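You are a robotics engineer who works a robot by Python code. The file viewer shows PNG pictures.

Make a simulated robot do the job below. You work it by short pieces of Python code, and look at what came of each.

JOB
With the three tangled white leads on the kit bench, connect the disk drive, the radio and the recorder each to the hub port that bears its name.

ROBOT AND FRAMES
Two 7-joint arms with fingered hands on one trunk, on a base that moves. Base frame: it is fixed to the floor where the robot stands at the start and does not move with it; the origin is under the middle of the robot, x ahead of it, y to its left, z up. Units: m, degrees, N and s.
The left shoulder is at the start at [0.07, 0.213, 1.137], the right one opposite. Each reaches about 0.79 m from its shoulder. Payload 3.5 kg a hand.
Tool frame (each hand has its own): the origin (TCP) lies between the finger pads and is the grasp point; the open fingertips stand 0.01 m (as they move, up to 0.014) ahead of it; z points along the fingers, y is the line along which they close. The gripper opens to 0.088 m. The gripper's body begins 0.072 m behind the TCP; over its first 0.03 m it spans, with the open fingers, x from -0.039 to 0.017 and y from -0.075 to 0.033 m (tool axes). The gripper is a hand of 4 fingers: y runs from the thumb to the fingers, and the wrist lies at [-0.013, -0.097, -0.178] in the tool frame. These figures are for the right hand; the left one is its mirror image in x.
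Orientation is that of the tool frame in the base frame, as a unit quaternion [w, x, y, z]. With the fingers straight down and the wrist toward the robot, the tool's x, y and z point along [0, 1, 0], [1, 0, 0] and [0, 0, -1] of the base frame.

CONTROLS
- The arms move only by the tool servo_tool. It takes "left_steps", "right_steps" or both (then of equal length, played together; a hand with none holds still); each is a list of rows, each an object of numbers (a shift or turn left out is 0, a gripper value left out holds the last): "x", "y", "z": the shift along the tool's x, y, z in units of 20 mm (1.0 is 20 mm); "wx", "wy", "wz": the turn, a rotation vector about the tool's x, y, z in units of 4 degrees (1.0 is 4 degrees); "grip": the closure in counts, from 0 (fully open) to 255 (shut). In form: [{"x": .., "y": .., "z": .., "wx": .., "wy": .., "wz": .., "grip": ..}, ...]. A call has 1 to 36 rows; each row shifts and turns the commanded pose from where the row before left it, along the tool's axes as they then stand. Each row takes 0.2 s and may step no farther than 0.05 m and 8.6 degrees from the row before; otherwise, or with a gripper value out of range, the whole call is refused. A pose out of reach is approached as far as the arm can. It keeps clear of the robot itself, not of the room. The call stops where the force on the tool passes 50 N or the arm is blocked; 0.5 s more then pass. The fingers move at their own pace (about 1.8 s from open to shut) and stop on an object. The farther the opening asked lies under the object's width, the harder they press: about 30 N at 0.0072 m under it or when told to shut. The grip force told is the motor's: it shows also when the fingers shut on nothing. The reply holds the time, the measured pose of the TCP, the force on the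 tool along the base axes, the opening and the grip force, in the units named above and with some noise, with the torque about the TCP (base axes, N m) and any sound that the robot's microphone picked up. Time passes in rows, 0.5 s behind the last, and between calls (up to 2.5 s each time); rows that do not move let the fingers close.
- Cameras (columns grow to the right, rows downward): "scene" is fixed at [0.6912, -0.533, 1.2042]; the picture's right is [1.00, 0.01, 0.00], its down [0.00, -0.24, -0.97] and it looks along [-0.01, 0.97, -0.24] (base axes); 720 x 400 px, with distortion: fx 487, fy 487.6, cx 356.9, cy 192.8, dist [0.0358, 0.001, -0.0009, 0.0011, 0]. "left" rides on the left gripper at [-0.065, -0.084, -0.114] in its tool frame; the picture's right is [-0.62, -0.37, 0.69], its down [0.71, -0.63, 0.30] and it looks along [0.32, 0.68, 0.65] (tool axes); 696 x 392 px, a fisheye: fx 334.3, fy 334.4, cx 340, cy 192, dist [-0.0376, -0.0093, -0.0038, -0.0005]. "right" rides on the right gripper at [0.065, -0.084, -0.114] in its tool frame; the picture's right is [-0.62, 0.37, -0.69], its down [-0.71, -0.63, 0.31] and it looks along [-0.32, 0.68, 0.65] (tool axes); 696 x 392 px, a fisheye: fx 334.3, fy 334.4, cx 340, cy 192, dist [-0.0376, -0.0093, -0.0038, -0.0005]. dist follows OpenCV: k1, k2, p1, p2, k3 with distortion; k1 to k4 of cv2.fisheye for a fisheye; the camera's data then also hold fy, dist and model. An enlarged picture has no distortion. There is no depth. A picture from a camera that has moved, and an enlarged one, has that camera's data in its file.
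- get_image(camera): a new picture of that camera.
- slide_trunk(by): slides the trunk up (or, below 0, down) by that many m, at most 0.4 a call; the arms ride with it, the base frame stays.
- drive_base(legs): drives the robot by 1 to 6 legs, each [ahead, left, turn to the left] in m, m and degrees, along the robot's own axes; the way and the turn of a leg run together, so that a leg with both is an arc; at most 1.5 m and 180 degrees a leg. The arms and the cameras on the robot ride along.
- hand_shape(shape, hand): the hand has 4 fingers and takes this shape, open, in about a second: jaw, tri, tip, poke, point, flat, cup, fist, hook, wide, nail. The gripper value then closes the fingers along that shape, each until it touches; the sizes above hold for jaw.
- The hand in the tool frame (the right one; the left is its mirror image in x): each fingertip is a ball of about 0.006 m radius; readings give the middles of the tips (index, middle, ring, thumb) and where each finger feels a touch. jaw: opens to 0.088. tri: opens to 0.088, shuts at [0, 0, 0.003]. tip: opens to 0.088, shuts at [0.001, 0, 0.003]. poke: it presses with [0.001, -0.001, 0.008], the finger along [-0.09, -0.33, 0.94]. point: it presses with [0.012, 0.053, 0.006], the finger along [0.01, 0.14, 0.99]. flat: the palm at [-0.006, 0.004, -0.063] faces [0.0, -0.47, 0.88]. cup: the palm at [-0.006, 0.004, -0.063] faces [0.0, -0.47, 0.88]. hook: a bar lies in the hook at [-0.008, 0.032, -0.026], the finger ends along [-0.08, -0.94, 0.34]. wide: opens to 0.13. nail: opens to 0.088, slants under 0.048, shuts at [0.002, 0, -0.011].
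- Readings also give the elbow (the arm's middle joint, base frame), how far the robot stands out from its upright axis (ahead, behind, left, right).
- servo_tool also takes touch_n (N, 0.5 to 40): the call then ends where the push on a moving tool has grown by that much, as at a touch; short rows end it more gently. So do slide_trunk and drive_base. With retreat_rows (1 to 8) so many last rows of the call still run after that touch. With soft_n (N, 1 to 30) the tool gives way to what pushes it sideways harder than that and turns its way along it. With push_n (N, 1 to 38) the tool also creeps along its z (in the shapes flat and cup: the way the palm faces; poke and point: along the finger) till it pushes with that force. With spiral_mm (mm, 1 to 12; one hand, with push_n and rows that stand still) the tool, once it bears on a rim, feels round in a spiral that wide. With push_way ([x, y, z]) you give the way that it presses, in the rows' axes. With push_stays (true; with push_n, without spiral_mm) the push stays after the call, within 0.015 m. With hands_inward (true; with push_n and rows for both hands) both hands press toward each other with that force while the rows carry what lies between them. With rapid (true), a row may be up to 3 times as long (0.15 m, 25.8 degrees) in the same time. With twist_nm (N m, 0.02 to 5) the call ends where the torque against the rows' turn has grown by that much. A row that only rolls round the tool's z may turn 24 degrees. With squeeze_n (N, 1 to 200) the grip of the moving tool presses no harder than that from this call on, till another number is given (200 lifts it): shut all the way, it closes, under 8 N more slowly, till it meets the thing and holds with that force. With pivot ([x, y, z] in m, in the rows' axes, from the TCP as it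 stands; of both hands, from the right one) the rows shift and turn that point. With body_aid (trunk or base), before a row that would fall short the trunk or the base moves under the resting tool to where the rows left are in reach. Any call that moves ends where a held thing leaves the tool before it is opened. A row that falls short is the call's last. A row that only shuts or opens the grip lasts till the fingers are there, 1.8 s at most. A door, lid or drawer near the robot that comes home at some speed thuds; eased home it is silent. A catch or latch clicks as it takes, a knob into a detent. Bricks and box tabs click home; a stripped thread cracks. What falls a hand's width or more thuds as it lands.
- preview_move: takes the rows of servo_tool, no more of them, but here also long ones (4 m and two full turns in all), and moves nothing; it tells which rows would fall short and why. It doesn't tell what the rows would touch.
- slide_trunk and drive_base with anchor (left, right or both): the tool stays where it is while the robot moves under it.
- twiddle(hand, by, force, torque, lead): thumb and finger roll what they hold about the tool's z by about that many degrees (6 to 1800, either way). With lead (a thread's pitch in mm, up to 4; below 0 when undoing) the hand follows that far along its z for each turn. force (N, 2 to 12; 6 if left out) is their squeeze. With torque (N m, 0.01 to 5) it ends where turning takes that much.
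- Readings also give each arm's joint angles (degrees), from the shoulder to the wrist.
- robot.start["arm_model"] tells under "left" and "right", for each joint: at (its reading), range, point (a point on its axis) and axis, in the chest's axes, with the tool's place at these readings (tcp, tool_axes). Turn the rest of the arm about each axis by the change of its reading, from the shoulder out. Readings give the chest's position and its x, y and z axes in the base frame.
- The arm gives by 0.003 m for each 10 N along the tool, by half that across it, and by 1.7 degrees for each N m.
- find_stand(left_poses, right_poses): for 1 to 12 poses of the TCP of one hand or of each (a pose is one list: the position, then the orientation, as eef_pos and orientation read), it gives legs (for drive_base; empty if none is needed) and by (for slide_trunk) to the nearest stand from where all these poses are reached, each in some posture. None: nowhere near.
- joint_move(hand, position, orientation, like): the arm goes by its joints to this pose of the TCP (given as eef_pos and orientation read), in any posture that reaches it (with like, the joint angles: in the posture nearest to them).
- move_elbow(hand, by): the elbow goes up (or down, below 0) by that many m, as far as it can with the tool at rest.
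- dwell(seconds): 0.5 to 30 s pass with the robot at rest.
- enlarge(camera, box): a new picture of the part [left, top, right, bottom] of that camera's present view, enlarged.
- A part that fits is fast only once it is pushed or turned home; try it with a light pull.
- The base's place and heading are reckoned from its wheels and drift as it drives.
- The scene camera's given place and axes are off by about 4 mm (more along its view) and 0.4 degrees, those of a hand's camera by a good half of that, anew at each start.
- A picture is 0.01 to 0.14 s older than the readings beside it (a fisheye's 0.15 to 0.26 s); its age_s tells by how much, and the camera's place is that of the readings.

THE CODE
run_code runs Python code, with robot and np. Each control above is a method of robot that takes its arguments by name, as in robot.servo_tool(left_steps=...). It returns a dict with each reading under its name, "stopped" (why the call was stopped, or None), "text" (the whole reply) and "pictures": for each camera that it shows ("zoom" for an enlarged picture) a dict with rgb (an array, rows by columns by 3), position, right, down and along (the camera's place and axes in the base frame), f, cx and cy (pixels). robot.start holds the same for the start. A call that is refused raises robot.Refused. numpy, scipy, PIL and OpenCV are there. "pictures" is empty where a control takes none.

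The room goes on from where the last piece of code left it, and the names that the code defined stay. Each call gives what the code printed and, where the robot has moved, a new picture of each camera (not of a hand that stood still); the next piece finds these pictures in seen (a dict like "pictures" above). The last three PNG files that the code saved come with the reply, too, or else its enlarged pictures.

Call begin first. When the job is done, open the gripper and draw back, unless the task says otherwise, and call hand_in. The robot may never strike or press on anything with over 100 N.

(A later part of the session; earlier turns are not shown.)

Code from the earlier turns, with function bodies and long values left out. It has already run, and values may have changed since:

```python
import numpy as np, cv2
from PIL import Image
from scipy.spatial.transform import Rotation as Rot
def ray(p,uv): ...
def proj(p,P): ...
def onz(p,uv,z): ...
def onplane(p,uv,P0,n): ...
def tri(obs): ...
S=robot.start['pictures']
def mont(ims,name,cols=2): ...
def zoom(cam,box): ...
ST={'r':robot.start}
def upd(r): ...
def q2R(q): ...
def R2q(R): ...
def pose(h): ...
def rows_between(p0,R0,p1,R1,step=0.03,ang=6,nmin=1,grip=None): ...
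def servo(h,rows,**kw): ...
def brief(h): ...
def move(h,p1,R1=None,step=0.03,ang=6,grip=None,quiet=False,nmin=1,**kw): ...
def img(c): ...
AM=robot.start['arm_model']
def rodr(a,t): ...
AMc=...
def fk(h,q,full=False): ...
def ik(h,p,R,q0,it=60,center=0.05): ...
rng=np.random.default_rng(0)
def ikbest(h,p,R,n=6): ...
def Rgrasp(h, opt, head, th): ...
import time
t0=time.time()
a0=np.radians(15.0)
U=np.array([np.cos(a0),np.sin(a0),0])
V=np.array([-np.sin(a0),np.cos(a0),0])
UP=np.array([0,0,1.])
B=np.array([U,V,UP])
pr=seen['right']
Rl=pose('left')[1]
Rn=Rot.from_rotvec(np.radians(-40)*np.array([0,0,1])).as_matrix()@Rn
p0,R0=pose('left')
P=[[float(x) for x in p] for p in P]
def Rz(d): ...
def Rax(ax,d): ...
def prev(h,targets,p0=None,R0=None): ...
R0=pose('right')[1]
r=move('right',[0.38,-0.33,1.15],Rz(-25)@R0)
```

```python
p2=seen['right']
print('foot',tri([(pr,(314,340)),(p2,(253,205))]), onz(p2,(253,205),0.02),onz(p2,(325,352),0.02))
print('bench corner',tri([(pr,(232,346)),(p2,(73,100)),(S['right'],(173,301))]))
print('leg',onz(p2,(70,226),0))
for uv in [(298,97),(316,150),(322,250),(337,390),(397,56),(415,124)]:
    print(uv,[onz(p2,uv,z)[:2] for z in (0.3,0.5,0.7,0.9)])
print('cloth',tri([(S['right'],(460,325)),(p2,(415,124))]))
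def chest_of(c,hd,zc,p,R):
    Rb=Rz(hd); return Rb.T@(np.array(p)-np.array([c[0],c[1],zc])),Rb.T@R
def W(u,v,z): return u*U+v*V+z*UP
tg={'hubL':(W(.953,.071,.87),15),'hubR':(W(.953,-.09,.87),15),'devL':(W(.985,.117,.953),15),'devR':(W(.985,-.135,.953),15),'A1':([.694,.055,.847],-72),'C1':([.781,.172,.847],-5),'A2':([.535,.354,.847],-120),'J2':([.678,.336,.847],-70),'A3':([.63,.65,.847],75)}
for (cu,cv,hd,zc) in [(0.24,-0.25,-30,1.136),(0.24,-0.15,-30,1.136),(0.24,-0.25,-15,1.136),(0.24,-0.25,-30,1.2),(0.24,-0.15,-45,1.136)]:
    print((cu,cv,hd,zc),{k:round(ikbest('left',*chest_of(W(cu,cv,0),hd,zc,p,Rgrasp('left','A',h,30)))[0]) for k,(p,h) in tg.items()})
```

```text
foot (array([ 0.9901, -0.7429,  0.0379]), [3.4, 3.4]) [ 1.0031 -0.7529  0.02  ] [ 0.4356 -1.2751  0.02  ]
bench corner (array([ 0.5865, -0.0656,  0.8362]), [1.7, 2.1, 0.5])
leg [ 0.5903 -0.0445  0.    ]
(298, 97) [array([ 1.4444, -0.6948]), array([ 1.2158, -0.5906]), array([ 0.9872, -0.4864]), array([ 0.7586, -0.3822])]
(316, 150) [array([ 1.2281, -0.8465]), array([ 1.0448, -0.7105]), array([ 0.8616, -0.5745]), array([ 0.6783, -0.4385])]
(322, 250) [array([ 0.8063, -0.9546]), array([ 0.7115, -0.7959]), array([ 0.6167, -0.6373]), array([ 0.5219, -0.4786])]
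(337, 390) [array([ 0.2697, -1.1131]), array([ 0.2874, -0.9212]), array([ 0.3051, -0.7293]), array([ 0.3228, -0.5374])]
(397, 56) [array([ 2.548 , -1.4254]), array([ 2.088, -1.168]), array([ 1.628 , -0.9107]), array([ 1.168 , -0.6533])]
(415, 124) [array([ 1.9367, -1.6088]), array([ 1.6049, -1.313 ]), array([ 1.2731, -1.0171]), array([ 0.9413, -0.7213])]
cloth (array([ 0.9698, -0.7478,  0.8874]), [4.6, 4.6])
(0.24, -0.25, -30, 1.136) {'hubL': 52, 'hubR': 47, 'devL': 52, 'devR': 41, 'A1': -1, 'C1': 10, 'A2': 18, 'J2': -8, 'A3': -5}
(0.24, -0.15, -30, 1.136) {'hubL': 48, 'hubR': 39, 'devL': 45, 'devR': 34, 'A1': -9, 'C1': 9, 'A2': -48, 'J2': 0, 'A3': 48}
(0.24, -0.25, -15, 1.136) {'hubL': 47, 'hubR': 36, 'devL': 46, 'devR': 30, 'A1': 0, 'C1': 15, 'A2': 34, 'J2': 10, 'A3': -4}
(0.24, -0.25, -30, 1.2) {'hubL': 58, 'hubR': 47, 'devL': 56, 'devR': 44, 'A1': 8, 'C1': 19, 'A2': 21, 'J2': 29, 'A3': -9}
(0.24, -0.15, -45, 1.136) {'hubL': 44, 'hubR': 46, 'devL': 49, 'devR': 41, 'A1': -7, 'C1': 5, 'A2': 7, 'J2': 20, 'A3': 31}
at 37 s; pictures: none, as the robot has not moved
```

```python
for q in ([10,10,0,80,0,0,0],[0,10,0,100,0,0,0],[-10,12,10,110,0,0,0],[0,12,20,120,30,0,0],[0,12,20,120,60,-30,0]):
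    p,R,pts,axs=fk('right',q,True)
    print(q,p+[0,0,1.136],'elbow',pts[3]+[0,0,1.136],'wrist',pts[5]+[0,0,1.136],'z',R[:,2],'y',R[:,1])
```

```text
[10, 10, 0, 80, 0, 0, 0] [-0.3743 -0.2672  0.6745] elbow [ 0.0898 -0.265   0.8449] wrist [-0.1764 -0.2787  0.7178] z [-0.9559  0.0785  0.2832] y [-0.2922 -0.1536 -0.9439]
[0, 10, 0, 100, 0, 0, 0] [-0.4479 -0.2377  0.9272] elbow [ 0.0389 -0.265   0.8454] wrist [-0.2556 -0.2611  0.8669] z [-0.6839  0.1262  0.7186] y [-0.7296 -0.1176 -0.6737]
[-10, 12, 10, 110, 0, 0, 0] [-0.4337 -0.1442  1.078 ] elbow [-0.0106 -0.2702  0.8555] wrist [-0.2776 -0.2065  0.9644] z [-0.3915  0.2659  0.8809] y [-0.9101  0.0297 -0.4134]
[0, 12, 20, 120, 30, 0, 0] [-0.3801 -0.1983  1.0678] elbow [ 0.0406 -0.2654  0.8453] wrist [-0.2169 -0.1872  0.9478] z [-0.4191 -0.0881  0.9037] y [-0.9012 -0.0811 -0.4258]
[0, 12, 20, 120, 60, -30, 0] [-0.264  -0.3056  1.1167] elbow [ 0.0406 -0.2654  0.8453] wrist [-0.2044 -0.222   0.9417] z [ 0.1553 -0.2234  0.9623] y [-0.8308 -0.5565  0.0048]
at 37 s; pictures: none, as the robot has not moved
```

```python
Rr=q2R([0,0.7071,0.7071,0])
Rr=Rz(20)@Rax([0,1,0],20)@Rr
prev('right',[([0.27,-0.30,0.84],Rr)])
r=move('right',[0.27,-0.30,0.84],Rr); print(r['right_joint angles'],r['right_elbow'],r['stands out'])
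```

```text
6 rows: right hand would fall short: row 3, 4, 5, 6 (row 3: joint 4, 5 at its end (1 is at the shoulder); short by 0.034 m and 5.0 degrees; the last pose is in reach with the trunk moved by 0.05 m; with body_aid the robot looks for a place from which the rows are in reach)
right t 40.9 pos [ 0.3548 -0.2938  1.0188] F [-0.6, 0.9, 0.8] open 0.0813 gf 0.1 stop None
  err mm [ 84.8   6.2 178.8] deg 27.75
[160.9, 68.5, 49.4, 143.9, 82.1, -6.8, -15.8] [0.1298, -0.4815, 1.2546] [0.48, 0.265, 0.442, 0.548]
at 41 s; pictures: scene, right
```

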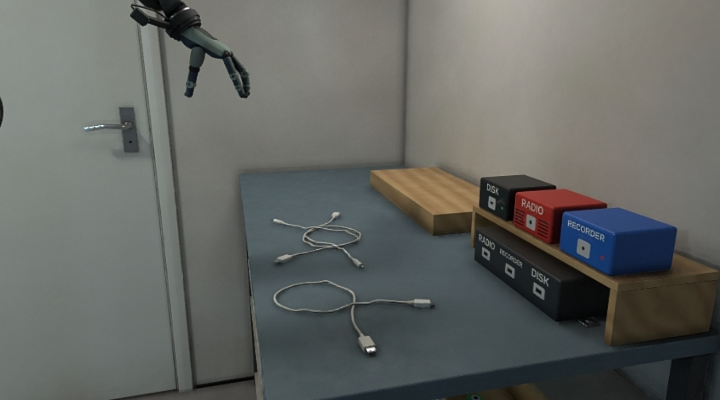

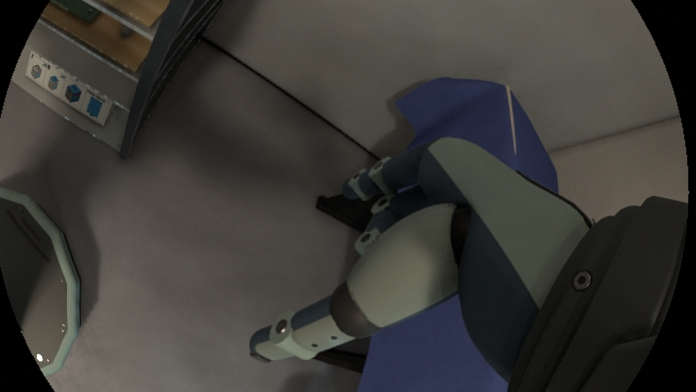

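```python
q=[55,10,0,65,0,0,0]
p,R,pts,axs=fk('right',q,True); c=np.array(ST['r']['chest position'])
print(p+c,pts[3]+c,pts[5]+c)
try:
    r=upd(robot.joint_move(hand='right',position=[float(x) for x in p+c],orientation=R2q(R),like=q)); print(r['text'])
except robot.Refused as e: print('refused',e)
```

```text
[ 0.2044 -0.289   0.4637] [ 0.2905 -0.2658  0.95  ] [ 0.2668 -0.2916  0.6568]
t: 46.9
left_eef_pos: [0.416, 0.3876, 1.1561]
left_orientation: [0.0, 0.708, 0.707, -0.001]
left_wrist_force: [0.3, -0.6, 0.0]
left_ft_torque: [0.02, 0.0, 0.0]
left_opening: 0.0878
left_grasp_force: 0.1
left_shape: jaw
left_fingertips: [[-0.005, 0.049, 0.0023], [0.0093, 0.0491, 0.0026], [0.0229, 0.0498, -0.0001], [-0.0005, -0.0499, 0.0015]]
left_joint angles: [165.7, -7.8, -61.0, 111.5, -54.9, -27.7, -12.4]
left_elbow: [0.1573, 0.1975, 1.4197]
right_eef_pos: [0.2049, -0.2887, 0.4652]
right_orientation: [-0.271, 0.706, 0.586, -0.293]
right_wrist_force: [-0.4, 0.7, -0.7]
right_ft_torque: [-0.03, 0.0, 0.01]
right_opening: 0.0813
right_grasp_force: 0.1
right_shape: nail
right_fingertips: [[0.0009, 0.0479, 0.0022], [-0.0072, -0.0033, -0.0389], [-0.021, -0.0066, -0.0473], [0.0, -0.0501, 0.0008]]
right_joint angles: [56.2, 10.2, -0.3, 67.0, -0.3, 0.9, -0.2]
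right_elbow: [0.2942, -0.2661, 0.9498]
trunk travel left (down, up): [-0.7, 0.14]
robot x, y, heading: [-0.0033, -0.0011, 0.0]
stands out: [0.48, 0.265, 0.443, 0.337]
chest position: [0.0032, -0.0003, 1.1361]
chest axes: [[1.0, 0.0, -0.0023], [0.0, 1.0, -0.0001], [0.0023, 0.0001, 1.0]]
at 47 s; pictures: scene, right
```

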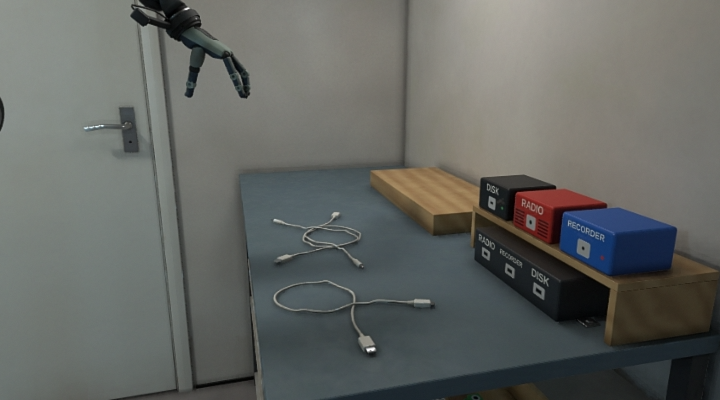

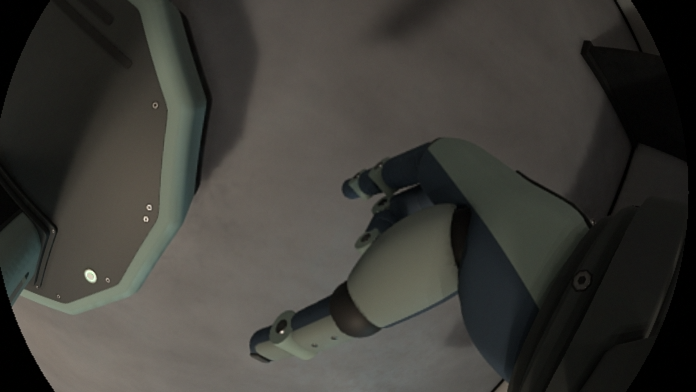

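```python
def chk(h,rows):
    t=robot.preview_move(**{h+'_steps':rows})['text'].split('\n'+h+' fingertips')[0]
    return ('every row is in reach' in t),t
def smove(h,p1,R1=None,**kw):
    p0,R0=pose(h)
    if R1 is None: R1=R0
    ok,t=chk(h,rows_between(p0,R0,np.array(p1,float),R1,step=0.04,ang=8))
    if not ok: raise RuntimeError(t)
    return move(h,np.array(p1,float),R1,**kw)
upd(robot.hand_shape(shape='tip',hand='left'))
r=smove('left',[0.56,0.60,1.02]); print(r['left_joint angles'])
robot.dwell(seconds=0.5)
L1=img('left')
Image.fromarray(cv2.resize(L1['rgb'],None,fx=2,fy=2,interpolation=cv2.INTER_CUBIC)).save('l.png')
```

```text
left t 52.6 pos [0.5587 0.6071 1.0225] F [0.4, 0.3, 0.6] open 0.086 gf 0.1 stop None
  err mm [-1.3  7.1  2.5] deg 0.24
[120.6, 46.4, -26.4, 28.2, -47.6, -45.8, -5.8]
at 54 s; pictures: scene, left, l.png
```

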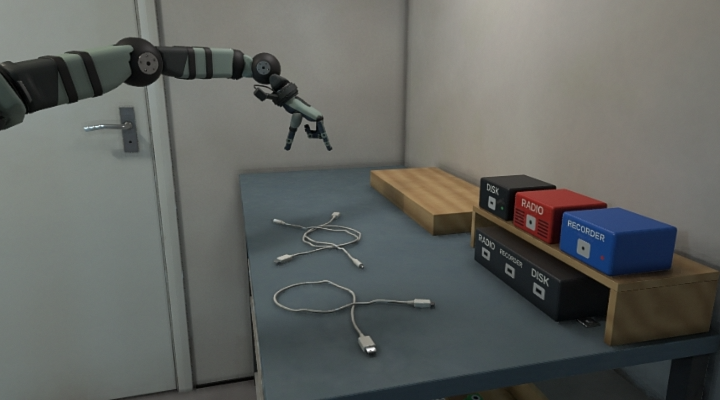

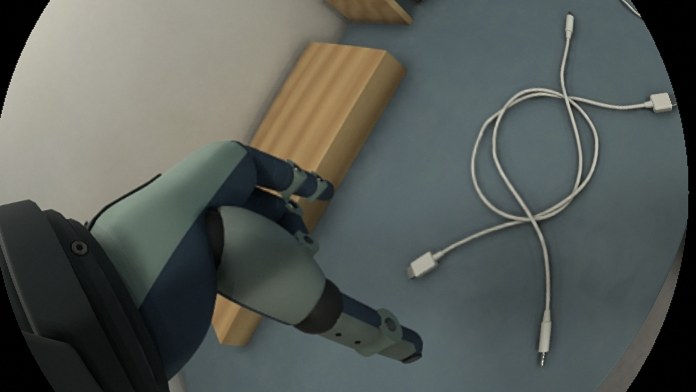

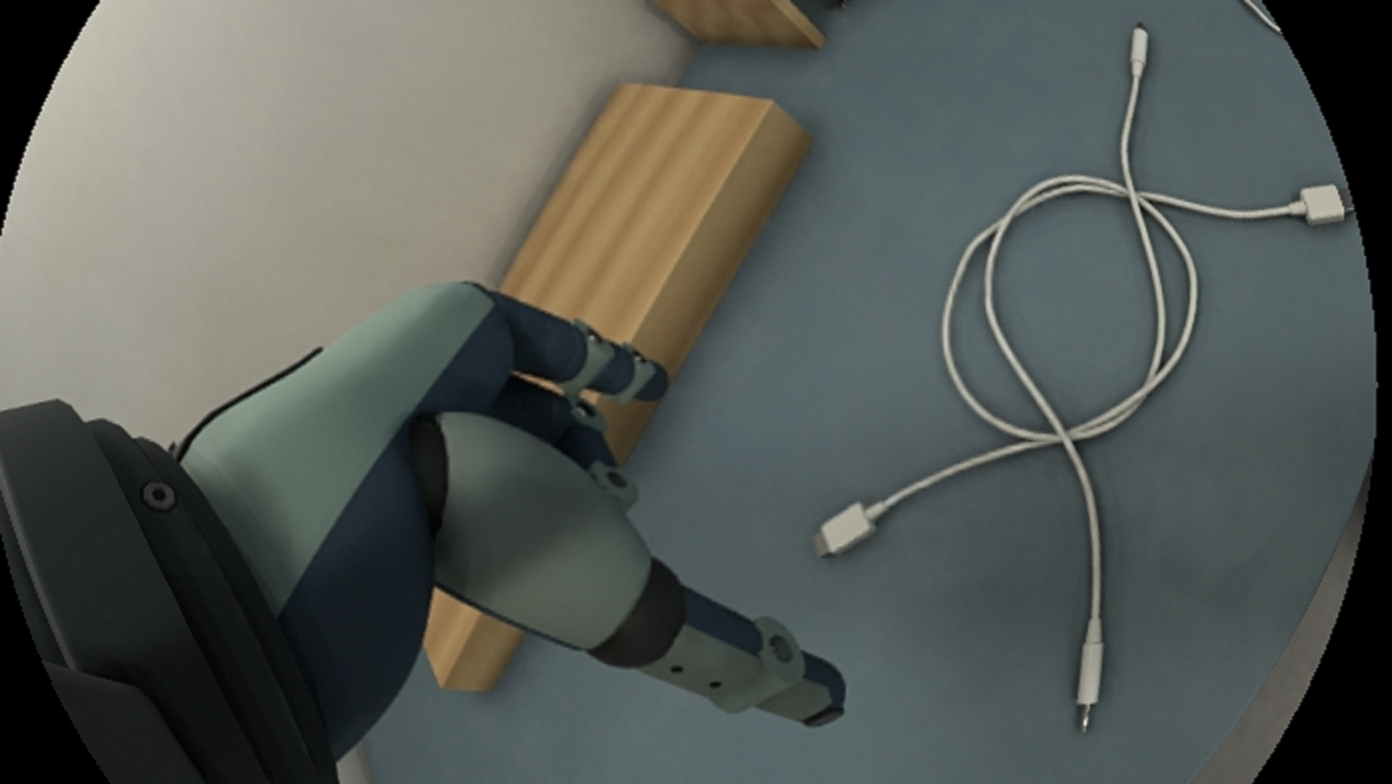

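```python
def projN(p,P):
    d=P-p['position']
    c=np.stack([d@p['right'],d@p['down'],d@p['along']],-1)
    fx=p['f']; fy=p.get('fy',fx); m=p.get('model')
    if m=='fisheye':
        r=np.hypot(c[...,0],c[...,1])+1e-12; t=np.arctan2(r,c[...,2]); k=p['dist']
        td=t*(1+k[0]*t**2+k[1]*t**4+k[2]*t**6+k[3]*t**8)
        x,y=c[...,0]/r*td,c[...,1]/r*td
        x=np.where(t>1.4,1e3,x)
    else:
        x,y=c[...,0]/c[...,2],c[...,1]/c[...,2]
        if m=='radial':
            k=p['dist']; r2=x*x+y*y; f=1+k[0]*r2+k[1]*r2*r2
            x,y=x*f+2*k[2]*x*y+k[3]*(r2+2*x*x), y*f+k[2]*(r2+2*y*y)+2*k[3]*x*y
    return (fx*x+p['cx']).astype(np.float32),(fy*y+p['cy']).astype(np.float32)
def ortho(p,C,ex,ey,half,n=700,grid=None,gain=1.0):
    # picture of the plane through C; ex -> right, ey -> up
    s=(np.arange(n)-n/2)*2*half/n
    P=np.array(C)[None,None]+s[None,:,None]*np.array(ex)-s[:,None,None]*np.array(ey)
    mx,my=projN(p,P); im=cv2.remap(p['rgb'],mx,my,cv2.INTER_CUBIC)
    im=np.clip(im.astype(float)*gain,0,255).astype(np.uint8)
    if grid:
        ov=im.copy(); k=int(half/grid)
        for i in range(-k,k+1):
            c=int(round(n/2+i*grid/(2*half)*n)); col=(255,60,60) if i==0 else (255,255,0)
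            cv2.line(ov,(c,0),(c,n),col,1); cv2.line(ov,(0,c),(n,c),col,1)
            cv2.putText(im,'%g'%round(i*grid*1000,1),(c+2,12),0,0.35,(0,255,255),1); cv2.putText(im,'%g'%round(-i*grid*1000,1),(2,c-2),0,0.35,(0,255,255),1)
        im=cv2.addWeighted(im,0.78,ov,0.22,0)
    return im
def zat(cam,P,half=0.03,pic=None):
    p=pic if pic is not None else img(cam)
    uv=proj(p,P); d=np.linalg.norm(np.array(P)-p['position']); s=max(half/d*p['f'],12)
    H,Wd=p['rgb'].shape[:2]
    return zoom(cam,[max(uv[0]-s,0),max(uv[1]-s,0),min(uv[0]+s,Wd),min(uv[1]+s,H)])
def dwell(s=0.5): return upd(robot.dwell(seconds=s))
dwell(); brief('left'); L1=img('left')
ZT=0.836
o=[ortho(L1,W(0.70,0.30,ZT+0.003),-V,U,0.22,grid=0.05)]
for uv in [(544,340),(424,264),(570,26)]:
    P=onz(L1,uv,ZT+0.005); print(P,B@P)
    z=zat('left',P,0.04,L1); o.append(ortho(z,P,-V,U,0.035,grid=0.005))
mont(o,'m.png')
```

```text
left t 56.0 pos [0.5601 0.6059 1.0219] F [0.7, 0.4, 0.5] open 0.086 gf 0.0 stop None
[0.4835 0.5924 0.841 ] [0.6204 0.447  0.841 ]
[0.622 0.645 0.841] [0.7677 0.462  0.841 ]
[0.6795 0.3317 0.841 ] [0.7422 0.1446 0.841 ]
at 59 s; pictures: scene, m.png
```

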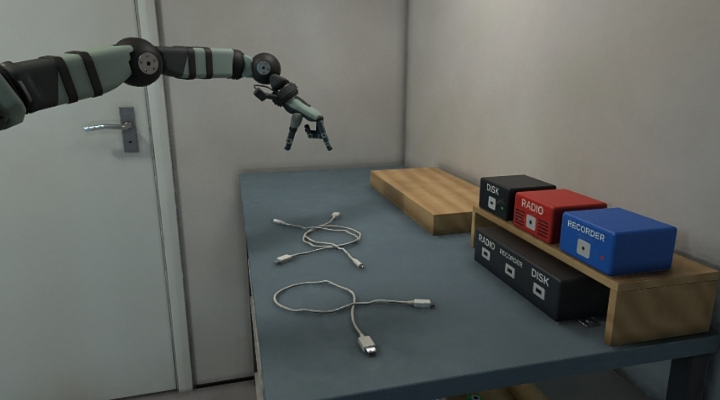

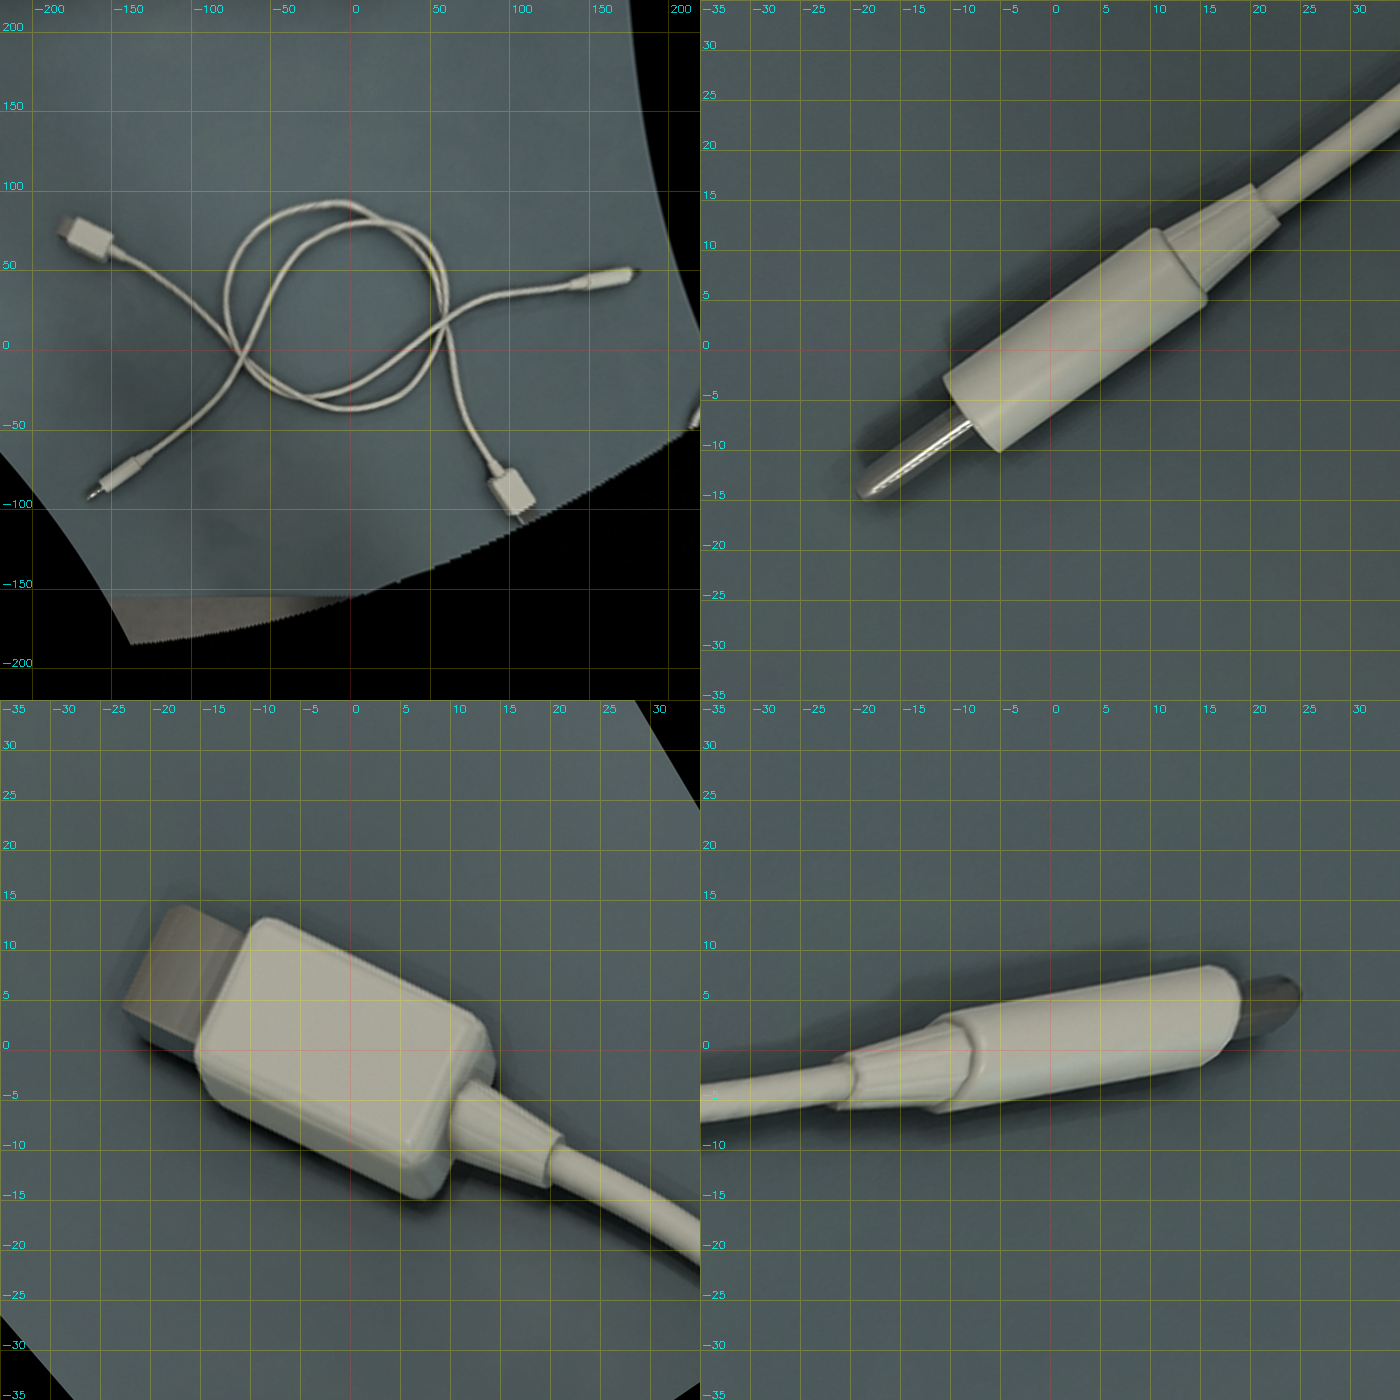

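```python
tg['A3']=([.622,.645,.845],79); tg['A2']=([.535,.354,.845],-135)
res=[]
for cu in (0.15,0.2,0.24):
  for cv in (-0.2,-0.12):
    for hd in (-15,-30):
      for zc in (1.14,1.22):
        d={k:round(ikbest('left',*chest_of(W(cu,cv,0),hd,zc,p,Rgrasp('left','A',h,30)),n=3)[0]) for k,(p,h) in tg.items()}
        print((cu,cv,hd,zc),list(d.values()))
print(list(tg))
```

```text
(0.15, -0.2, -15, 1.14) [46, 29, 32, -1, 16, 37, 15, 23, -14]
(0.15, -0.2, -15, 1.22) [28, 9, 20, -3, 28, 43, 1, 33, -19]
(0.15, -0.2, -30, 1.14) [60, 46, 50, 41, 12, 28, 26, 3, -13]
(0.15, -0.2, -30, 1.22) [49, 44, 42, 33, 23, 39, 26, 14, -19]
(0.15, -0.12, -15, 1.14) [39, 9, 33, -5, 17, 34, 19, 27, -2]
(0.15, -0.12, -15, 1.22) [25, -3, 23, -6, 28, 34, 34, 36, -8]
(0.15, -0.12, -30, 1.14) [54, 39, 55, 24, 9, 31, -29, 12, -1]
(0.15, -0.12, -30, 1.22) [50, 28, 48, 11, 21, 41, 33, 19, -10]
(0.2, -0.2, -15, 1.14) [44, 31, 49, 24, 6, 25, -7, 18, -5]
(0.2, -0.2, -15, 1.22) [47, 31, 50, 24, 18, 36, 36, 26, -10]
(0.2, -0.2, -30, 1.14) [53, 44, 47, 38, 2, 17, 29, -1, -6]
(0.2, -0.2, -30, 1.22) [57, 43, 56, 41, 15, 29, 32, 6, -12]
(0.2, -0.12, -15, 1.14) [37, 20, 43, 17, 7, 30, 17, 23, 34]
(0.2, -0.12, -15, 1.22) [39, 20, 42, 0, 19, 29, 27, 30, 19]
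(0.2, -0.12, -30, 1.14) [50, 37, 47, 33, 0, 20, -15, 7, 20]
(0.2, -0.12, -30, 1.22) [50, 37, 56, 34, 13, 31, 33, 12, 15]
(0.24, -0.2, -15, 1.14) [42, 31, 43, 24, -2, 17, 0, 14, 26]
(0.24, -0.2, -15, 1.22) [47, 31, 47, 26, 12, 29, 16, 20, -2]
(0.24, -0.2, -30, 1.14) [49, 42, 46, 37, -6, 9, 27, -4, 23]
(0.24, -0.2, -30, 1.22) [57, 41, 52, 40, 10, 21, 30, 0, -5]
(0.24, -0.12, -15, 1.14) [37, 22, 42, 13, 0, 23, 16, 19, 34]
(0.24, -0.12, -15, 1.22) [40, 21, 41, 14, 14, 25, 24, 26, 35]
(0.24, -0.12, -30, 1.14) [46, 36, 43, 31, -9, 12, -11, 2, 17]
(0.24, -0.12, -30, 1.22) [49, 35, 52, 33, 8, 24, 33, 6, 21]
['hubL', 'hubR', 'devL', 'devR', 'A1', 'C1', 'A2', 'J2', 'A3']
at 59 s; pictures: none, as the robot has not moved
```

```python
smove('left',[0.45,0.42,1.08])
r=upd(robot.slide_trunk(by=0.07)); print(r['chest position'])
r=upd(robot.drive_base(legs=[[0.24,-0.07,0],[0,0,-25]])); print(r['text'])
```

```text
left t 63.4 pos [0.4486 0.413  1.0771] F [0.0, 0.9, 0.6] open 0.086 gf 0.0 stop None
  err mm [-1.4 -7.  -2.9] deg 0.0
[0.003, 0.001, 1.2054]
t: 68.5
left_eef_pos: [0.8261, 0.1053, 1.1484]
left_orientation: [0.0, 0.848, 0.53, -0.001]
left_wrist_force: [-0.2, 0.3, 0.1]
left_ft_torque: [-0.01, 0.02, 0.01]
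left_opening: 0.086
left_grasp_force: 0.1
left_shape: tip
left_fingertips: [[-0.0001, 0.0479, 0.0025], [0.0066, -0.0036, -0.0407], [0.0206, -0.0065, -0.0464], [-0.0005, -0.0499, 0.0015]]
left_joint angles: [150.3, -2.8, -63.4, 110.4, -58.6, -13.4, -15.8]
left_elbow: [0.5453, 0.0309, 1.4587]
right_eef_pos: [0.2979, -0.4185, 0.5362]
right_orientation: [-0.329, 0.82, 0.411, -0.225]
right_wrist_force: [-0.7, -0.8, -0.3]
right_ft_torque: [-0.01, -0.02, 0.03]
right_opening: 0.0812
right_grasp_force: 0.1
right_shape: nail
right_fingertips: [[0.0009, 0.0479, 0.0022], [-0.0072, -0.0033, -0.0389], [-0.021, -0.0066, -0.0473], [0.0, -0.0501, 0.0008]]
right_joint angles: [56.1, 9.6, -1.4, 67.1, -1.1, 1.1, 0.8]
right_elbow: [0.3872, -0.4371, 1.0194]
trunk travel left (down, up): [-0.77, 0.07]
robot x, y, heading: [0.2419, -0.0717, -25.7]
stands out: [0.504, 0.265, 0.471, 0.336]
chest position: [0.2452, -0.071, 1.2059]
chest axes: [[0.8986, -0.4387, -0.0024], [0.4387, 0.8987, -0.0007], [0.0024, -0.0004, 1.0]]
at 69 s; pictures: scene, right, left
```

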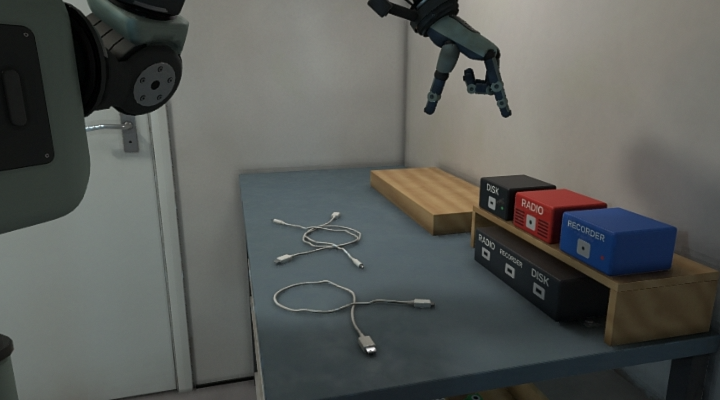

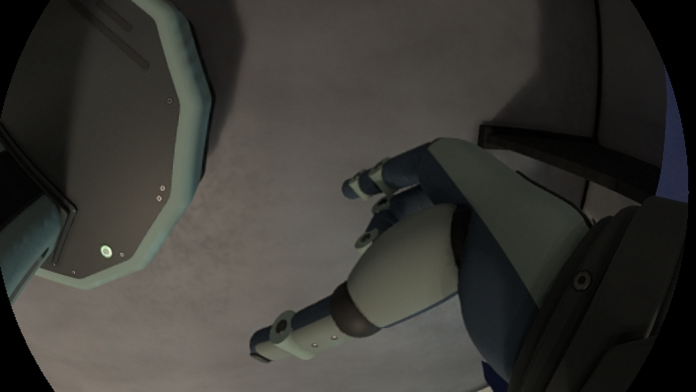

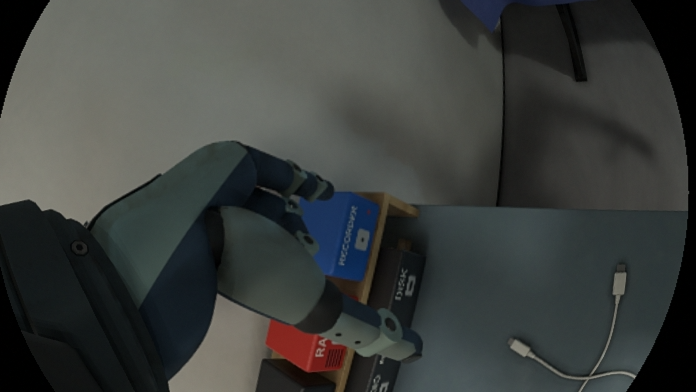

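```python
RI=Rgrasp('left','A',15,30)
views=[]
smove('left',W(0.82,-0.06,1.05),Rgrasp('left','A',15,45)); dwell(); views.append(img('left')); print(ST['r']['left_joint angles'],ST['r']['left_elbow'])
smove('left',W(0.85,-0.06,0.95),Rgrasp('left','A',15,50)); dwell(); views.append(img('left')); print(ST['r']['left_joint angles'],ST['r']['left_elbow'])
mont([v['rgb'] for v in views],'m.png')
```

```text
Traceback (most recent call last):
  File "code17", line 4, in <module>
    smove('left',W(0.82,-0.06,1.05),Rgrasp('left','A',15,45)); dwell(); views.append(img('left')); print(ST['r']['left_joint angles'],ST['r']['left_elbow'])
    ~~~~~^^^^^^^^^^^^^^^^^^^^^^^^^^^^^^^^^^^^^^^^^^^^^^^^^^^^
  File "code13", line 9, in smove
    if not ok: raise RuntimeError(t)
               ^^^^^^^^^^^^^^^^^^^^^
RuntimeError: left hand would fall short: row 11 (row 11: the arm would meet the robot's body; short by 0.006 m and 7.0 degrees; another posture of the arm reaches the last pose; with body_aid the robot looks for a place from which the rows are in reach)
at 71 s; pictures: scene
```

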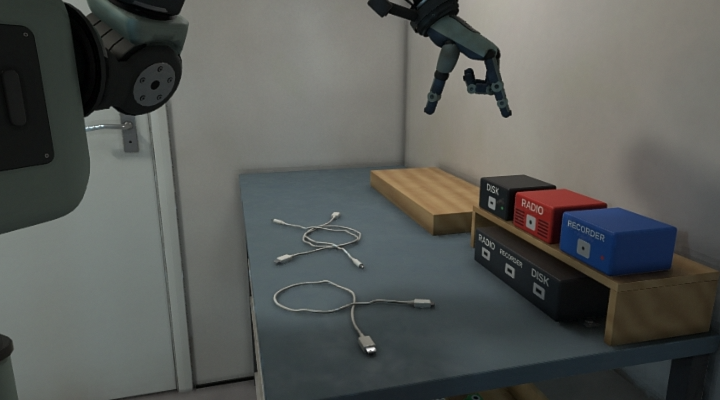

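```python
def tochest(p,R):
    r=ST['r']; C=np.array(r['chest axes']).T; return C.T@(np.array(p)-r['chest position']),C.T@R
def fromchest(p):
    r=ST['r']; C=np.array(r['chest axes']).T; return C@p+r['chest position']
def sols(h,p,R,n=14):
    m=AMc[h]; out=[]
    pc,Rc=tochest(p,R)
    for k in range(n):
        q,e,mg=ik(h,pc,Rc,m['lo']+(m['hi']-m['lo'])*rng.uniform(0.1,0.9,7))
        if e<0.003 and not any(np.abs(q-o[1]).max()<25 for o in out): out.append((mg,q,fk(h,q,True)[2][3]))
    return sorted(out,key=lambda x:-x[0])
for k,(p,h) in tg.items():
    print(k)
    for mg,q,el in sols('left',p,Rgrasp('left','A',h,30)): print('   ',round(mg),np.round(q),'elbow(chest)',np.round(el,2))
```

```text
hubL
    47 [107.  30. -13.  78.  37.  -3. 100.] elbow(chest) [0.32 0.37 0.05]
    27 [107.  46.  12.  74.  57.  10.  82.] elbow(chest) [0.28 0.42 0.03]
    11 [91. 61. 56. 68. 73. 32. 64.] elbow(chest) [ 0.23  0.46 -0.01]
    0 [  47.    6. -127.   70.  -68.   23. -172.] elbow(chest) [ 0.29  0.27 -0.19]
hubR
    31 [ 98.  15.   1.  62.  53. -18. 101.] elbow(chest) [0.35 0.29 0.01]
    11 [ 40.  38. 136.  64. -49. 102. -75.] elbow(chest) [ 0.24  0.38 -0.17]
    8 [  62.   -7. -118.   56.  -68.   -4. -164.] elbow(chest) [ 0.34  0.2  -0.13]
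devL
    40 [107.  17. -51.  79.  -0. -15. 115.] elbow(chest) [0.34 0.32 0.06]
    33 [123.  45.  -5.  73.  51.   0.  75.] elbow(chest) [0.26 0.42 0.09]
    8 [107.  67.  51.  64.  76.  30.  49.] elbow(chest) [0.2  0.48 0.02]
devR
    30 [102.   8.  -6.  50.  54. -35.  93.] elbow(chest) [0.36 0.26 0.03]
    22 [103.  -1. -32.  61.  21. -43. 120.] elbow(chest) [0.36 0.22 0.04]
    9 [  80.   -0. -112.   34.  -75.  -19. -160.] elbow(chest) [ 0.36  0.24 -0.04]
    8 [ 58.  32. 127.  49. -56. 107. -89.] elbow(chest) [ 0.3   0.35 -0.12]
    1 [  85.   12. -111.    3.  -81.  -24. -143.] elbow(chest) [ 0.35  0.3  -0.01]
A1
    9 [ 99.  79.   7. 135. -45.  52. -61.] elbow(chest) [ 0.13  0.5  -0.02]
    8 [ 73.  86.  40. 136. -38.  51. -63.] elbow(chest) [ 0.1   0.5  -0.03]
    8 [ 34.  87.  80. 136. -35.  51. -64.] elbow(chest) [ 0.09  0.51 -0.04]
    8 [131. 107.  -5. 136. -19.  50. -70.] elbow(chest) [ 0.02  0.49 -0.08]
C1
    27 [108.  19.   1. 117.  53.  28. 120.] elbow(chest) [0.34 0.31 0.06]
    10 [ 20.  68. 113. 116. -66. 105. -66.] elbow(chest) [ 0.12  0.48 -0.12]
    5 [165. 127.  -9. 119.  -6. 100. -39.] elbow(chest) [ 0.05  0.44 -0.18]
A2
    34 [  55.  113.   47.   84.  -11.  -62. -102.] elbow(chest) [-0.02  0.49  0.04]
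    33 [ 40. 104.  41.  78. -51. -57. -77.] elbow(chest) [0.02 0.5  0.03]
J2
    33 [ 47. 114.  53. 104. -34.  -3. -46.] elbow(chest) [-0.02  0.49  0.05]
    22 [ 74. 125.  48. 105. -11.  -7. -57.] elbow(chest) [-0.08  0.47  0.02]
    12 [133.  73. -70.  99. -72.  12. -29.] elbow(chest) [0.12 0.5  0.03]
    2 [ 36.  13. -72. 105. -21. 113. 107.] elbow(chest) [ 0.22  0.31 -0.23]
A3
    25 [ 57.  69.  10.  27.  39. -47. 108.] elbow(chest) [ 0.14  0.48 -0.08]
    6 [164. 124.  51.  39.  12.  88. -26.] elbow(chest) [ 0.04  0.47 -0.14]
at 71 s; pictures: none, as the robot has not moved
```

```python
def jmove(h,p,R,like):
    q,e,mg=ik(h,*tochest(p,R),like)
    print('plan',np.round(q),round(e,4),round(mg))
    r=upd(robot.joint_move(hand=h,position=[float(x) for x in p],orientation=R2q(R),like=[float(x) for x in q])); brief(h); print(r[h+'_joint angles'],r[h+'_elbow'])
jmove('left',W(0.82,0.02,1.10),Rgrasp('left','A',15,40),[107,25,-20,85,30,-5,100])
dwell(); views=[img('left')]
smove('left',W(0.85,-0.04,0.97),Rgrasp('left','A',15,45)); dwell(); views.append(img('left')); print(ST['r']['left_joint angles'],ST['r']['left_elbow'])
mont([v['rgb'] for v in views],'m.png')
```

```text
plan [154.   2. -22. 131.  41.  -3. 116.] 0.0 13
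left t 75.8 pos [0.787  0.2305 1.1   ] F [0.3, 0.5, -1.2] open 0.086 gf 0.0 stop None
[154.4, 1.4, -22.1, 131.3, 40.3, -2.5, 115.5] [0.5418, 0.0382, 1.4632]
left t 78.3 pos [0.8325 0.182  0.9709] F [0.6, -0.1, 0.7] open 0.086 gf 0.1 stop None
  err mm [1.1103 0.6408 0.9   ] deg 0.36
[122.9, 0.5, -12.0, 117.4, 45.3, 3.1, 139.8] [0.6395, -0.0163, 1.3449]
at 79 s; pictures: scene, left, m.png
```

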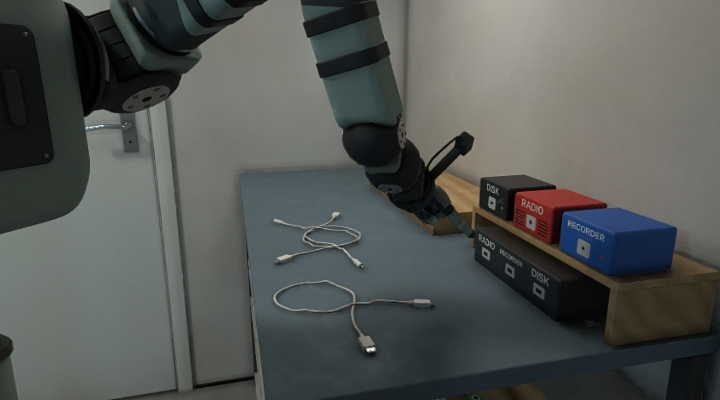

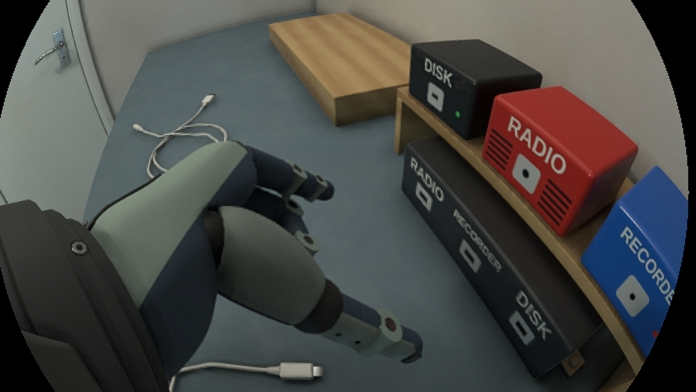

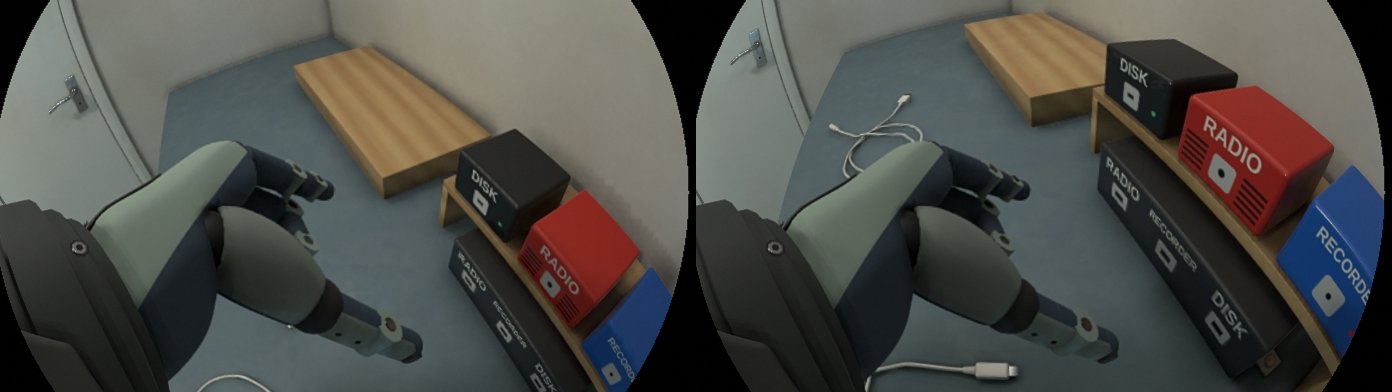

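```python
from scipy import ndimage as ndi
ports={'hRADIO':W(.967,.071,.868),'hREC':W(.967,-.011,.868),'hDISK':W(.967,-.091,.868),'dDISK':W(1.0,.117,.952),'dRADIO':W(1.0,-.01,.952),'dREC':W(1.0,-.135,.952)}
def findhole(z,P,half=0.025):
    n=400; im=ortho(z,P,-V,UP,half,n); g=im.astype(float).min(2); g=cv2.GaussianBlur(g,(0,0),1.5)
    best=None
    for thr in np.percentile(g,99)*np.array([0.55,0.45,0.35]):
        lab,k=ndi.label(g>thr)
        for i in range(1,k+1):
            m=lab==i; f=ndi.binary_fill_holes(m); A=f.sum()*(2*half/n*1000)**2
            if A<200 or A>900: continue
            hl,kk=ndi.label(f&~m)
            if kk==0: continue
            sz=ndi.sum(hl>0,hl,range(1,kk+1)); j=np.argmax(sz)+1
            ys,xs=np.nonzero(f)
            if xs.min()==0 or ys.min()==0 or xs.max()==n-1 or ys.max()==n-1: continue
            if f.sum()/((np.ptp(xs)+1)*(np.ptp(ys)+1))<0.8: continue
            hy,hx=np.nonzero(hl==j); s=2*half/n
            c=P+(-V)*(hx.mean()-n/2)*s-UP*(hy.mean()-n/2)*s
            return c,dict(hole=((np.ptp(hx)+1)*s*1000,(np.ptp(hy)+1)*s*1000),plate=((np.ptp(xs)+1)*s*1000,(np.ptp(ys)+1)*s*1000),off=((xs.mean()-hx.mean())*s*1000,(ys.mean()-hy.mean())*s*1000)),im
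    return None,None,im
OBS={k:[] for k in ports}
def survey(cam='left',keys=None):
    p=img(cam); ims=[]
    for k in (keys or ports):
        P=ports[k]; uv=proj(p,P)
        if not(15<uv[0]<p['rgb'].shape[1]-25 and 12<uv[1]<p['rgb'].shape[0]-12): continue
        z=zat(cam,P,0.035,p); c,info,im=findhole(z,P); ims.append(im)
        if c is not None:
            OBS[k].append((cam,z,proj(z,c))); print(k,B@c,{a:np.round(b,1).tolist() for a,b in info.items()})
        else: print(k,'not found')
    return ims
i1=survey()
i2=survey('scene')
mont(i1+i2,'m.png',cols=6)
```

```text
hRADIO [0.967  0.0665 0.8657] {'hole': [14.0, 6.2], 'plate': [28.2, 18.1], 'off': [0.5, -0.6]}
hREC [ 0.967  -0.0141  0.8657] {'hole': [15.2, 7.5], 'plate': [27.9, 17.9], 'off': [0.3, -0.6]}
hDISK [ 0.967  -0.0946  0.8656] {'hole': [14.2, 6.5], 'plate': [28.2, 18.0], 'off': [0.1, -0.7]}
dDISK [1.     0.1126 0.9482] {'hole': [10.2, 4.2], 'plate': [25.6, 22.6], 'off': [0.5, -0.0]}
dRADIO [ 1.     -0.0136  0.9483] {'hole': [7.2, 7.1], 'plate': [25.6, 22.8], 'off': [0.3, -0.1]}
dREC [ 1.     -0.1399  0.9483] {'hole': [5.5, 5.1], 'plate': [25.5, 22.8], 'off': [-0.2, -0.1]}
hRADIO [0.967  0.0694 0.8749] {'hole': [14.0, 5.9], 'plate': [28.9, 18.2], 'off': [0.7, -0.3]}
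hREC [ 0.967  -0.0119  0.8753] {'hole': [13.9, 6.0], 'plate': [28.8, 18.2], 'off': [0.6, -0.3]}
hDISK [ 0.967  -0.093   0.8758] {'hole': [13.8, 5.9], 'plate': [28.8, 18.2], 'off': [0.6, -0.3]}
dDISK [1.     0.1175 0.9572] {'hole': [10.1, 3.9], 'plate': [26.2, 22.8], 'off': [0.7, 0.1]}
dRADIO [ 1.     -0.0099  0.9577] {'hole': [7.0, 6.8], 'plate': [26.2, 22.9], 'off': [0.6, 0.0]}
dREC [ 1.     -0.1369  0.9581] {'hole': [5.0, 4.8], 'plate': [26.0, 22.6], 'off': [0.4, 0.0]}
at 84 s; pictures: none, as the robot has not moved
```

```python
import io,contextlib
for p,th in [(W(0.88,0.10,0.95),35),(W(0.89,0.0,0.90),35),(W(0.87,-0.10,0.90),35),(W(0.80,0.02,0.93),35)]:
    try:
        smove('left',p,Rgrasp('left','A',15,th),quiet=True); dwell(); print(B@pose('left')[0],ST['r']['left_joint angles'])
    except RuntimeError as e: print(e); continue
    with contextlib.redirect_stdout(io.StringIO()): survey()
for k in ports:
    o=[(z,uv) for c,z,uv in OBS[k] if c=='left']
    X,res=tri(o); print(k,B@X,res)
```

```text
[0.8776 0.1005 0.9506] [126.2, 20.8, -30.4, 111.9, 29.7, 11.8, 112.0]
[0.8914 0.0016 0.9022] [113.9, 12.6, -16.0, 101.6, 37.8, 1.4, 122.6]
[ 0.8699 -0.1025  0.8982] [111.3, 1.7, -6.0, 96.0, 45.3, -10.7, 128.5]
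[0.8001 0.0211 0.9296] [122.8, 9.5, -14.4, 126.0, 41.7, 11.5, 133.8]
hRADIO [0.9654 0.0659 0.8679] [1.1, 0.4, 1.4, 0.5, 1.2]
hREC [ 0.9653 -0.0143  0.868 ] [0.9, 0.5, 1.4, 0.6, 1.2]
hDISK [ 0.9663 -0.0939  0.8669] [0.9, 1.0, 0.8, 1.1]
dDISK [0.9983 0.1115 0.9497] [0.8, 0.4, 1.5, 1.0]
dRADIO [ 0.9974 -0.0142  0.9505] [0.9, 0.3, 1.2, 0.5, 1.1]
dREC [ 0.9948 -0.1395  0.9526] [0.1, 0.1]
at 102 s; pictures: scene, left, 124_zoom.png, 125_zoom.png, 126_zoom.png
```

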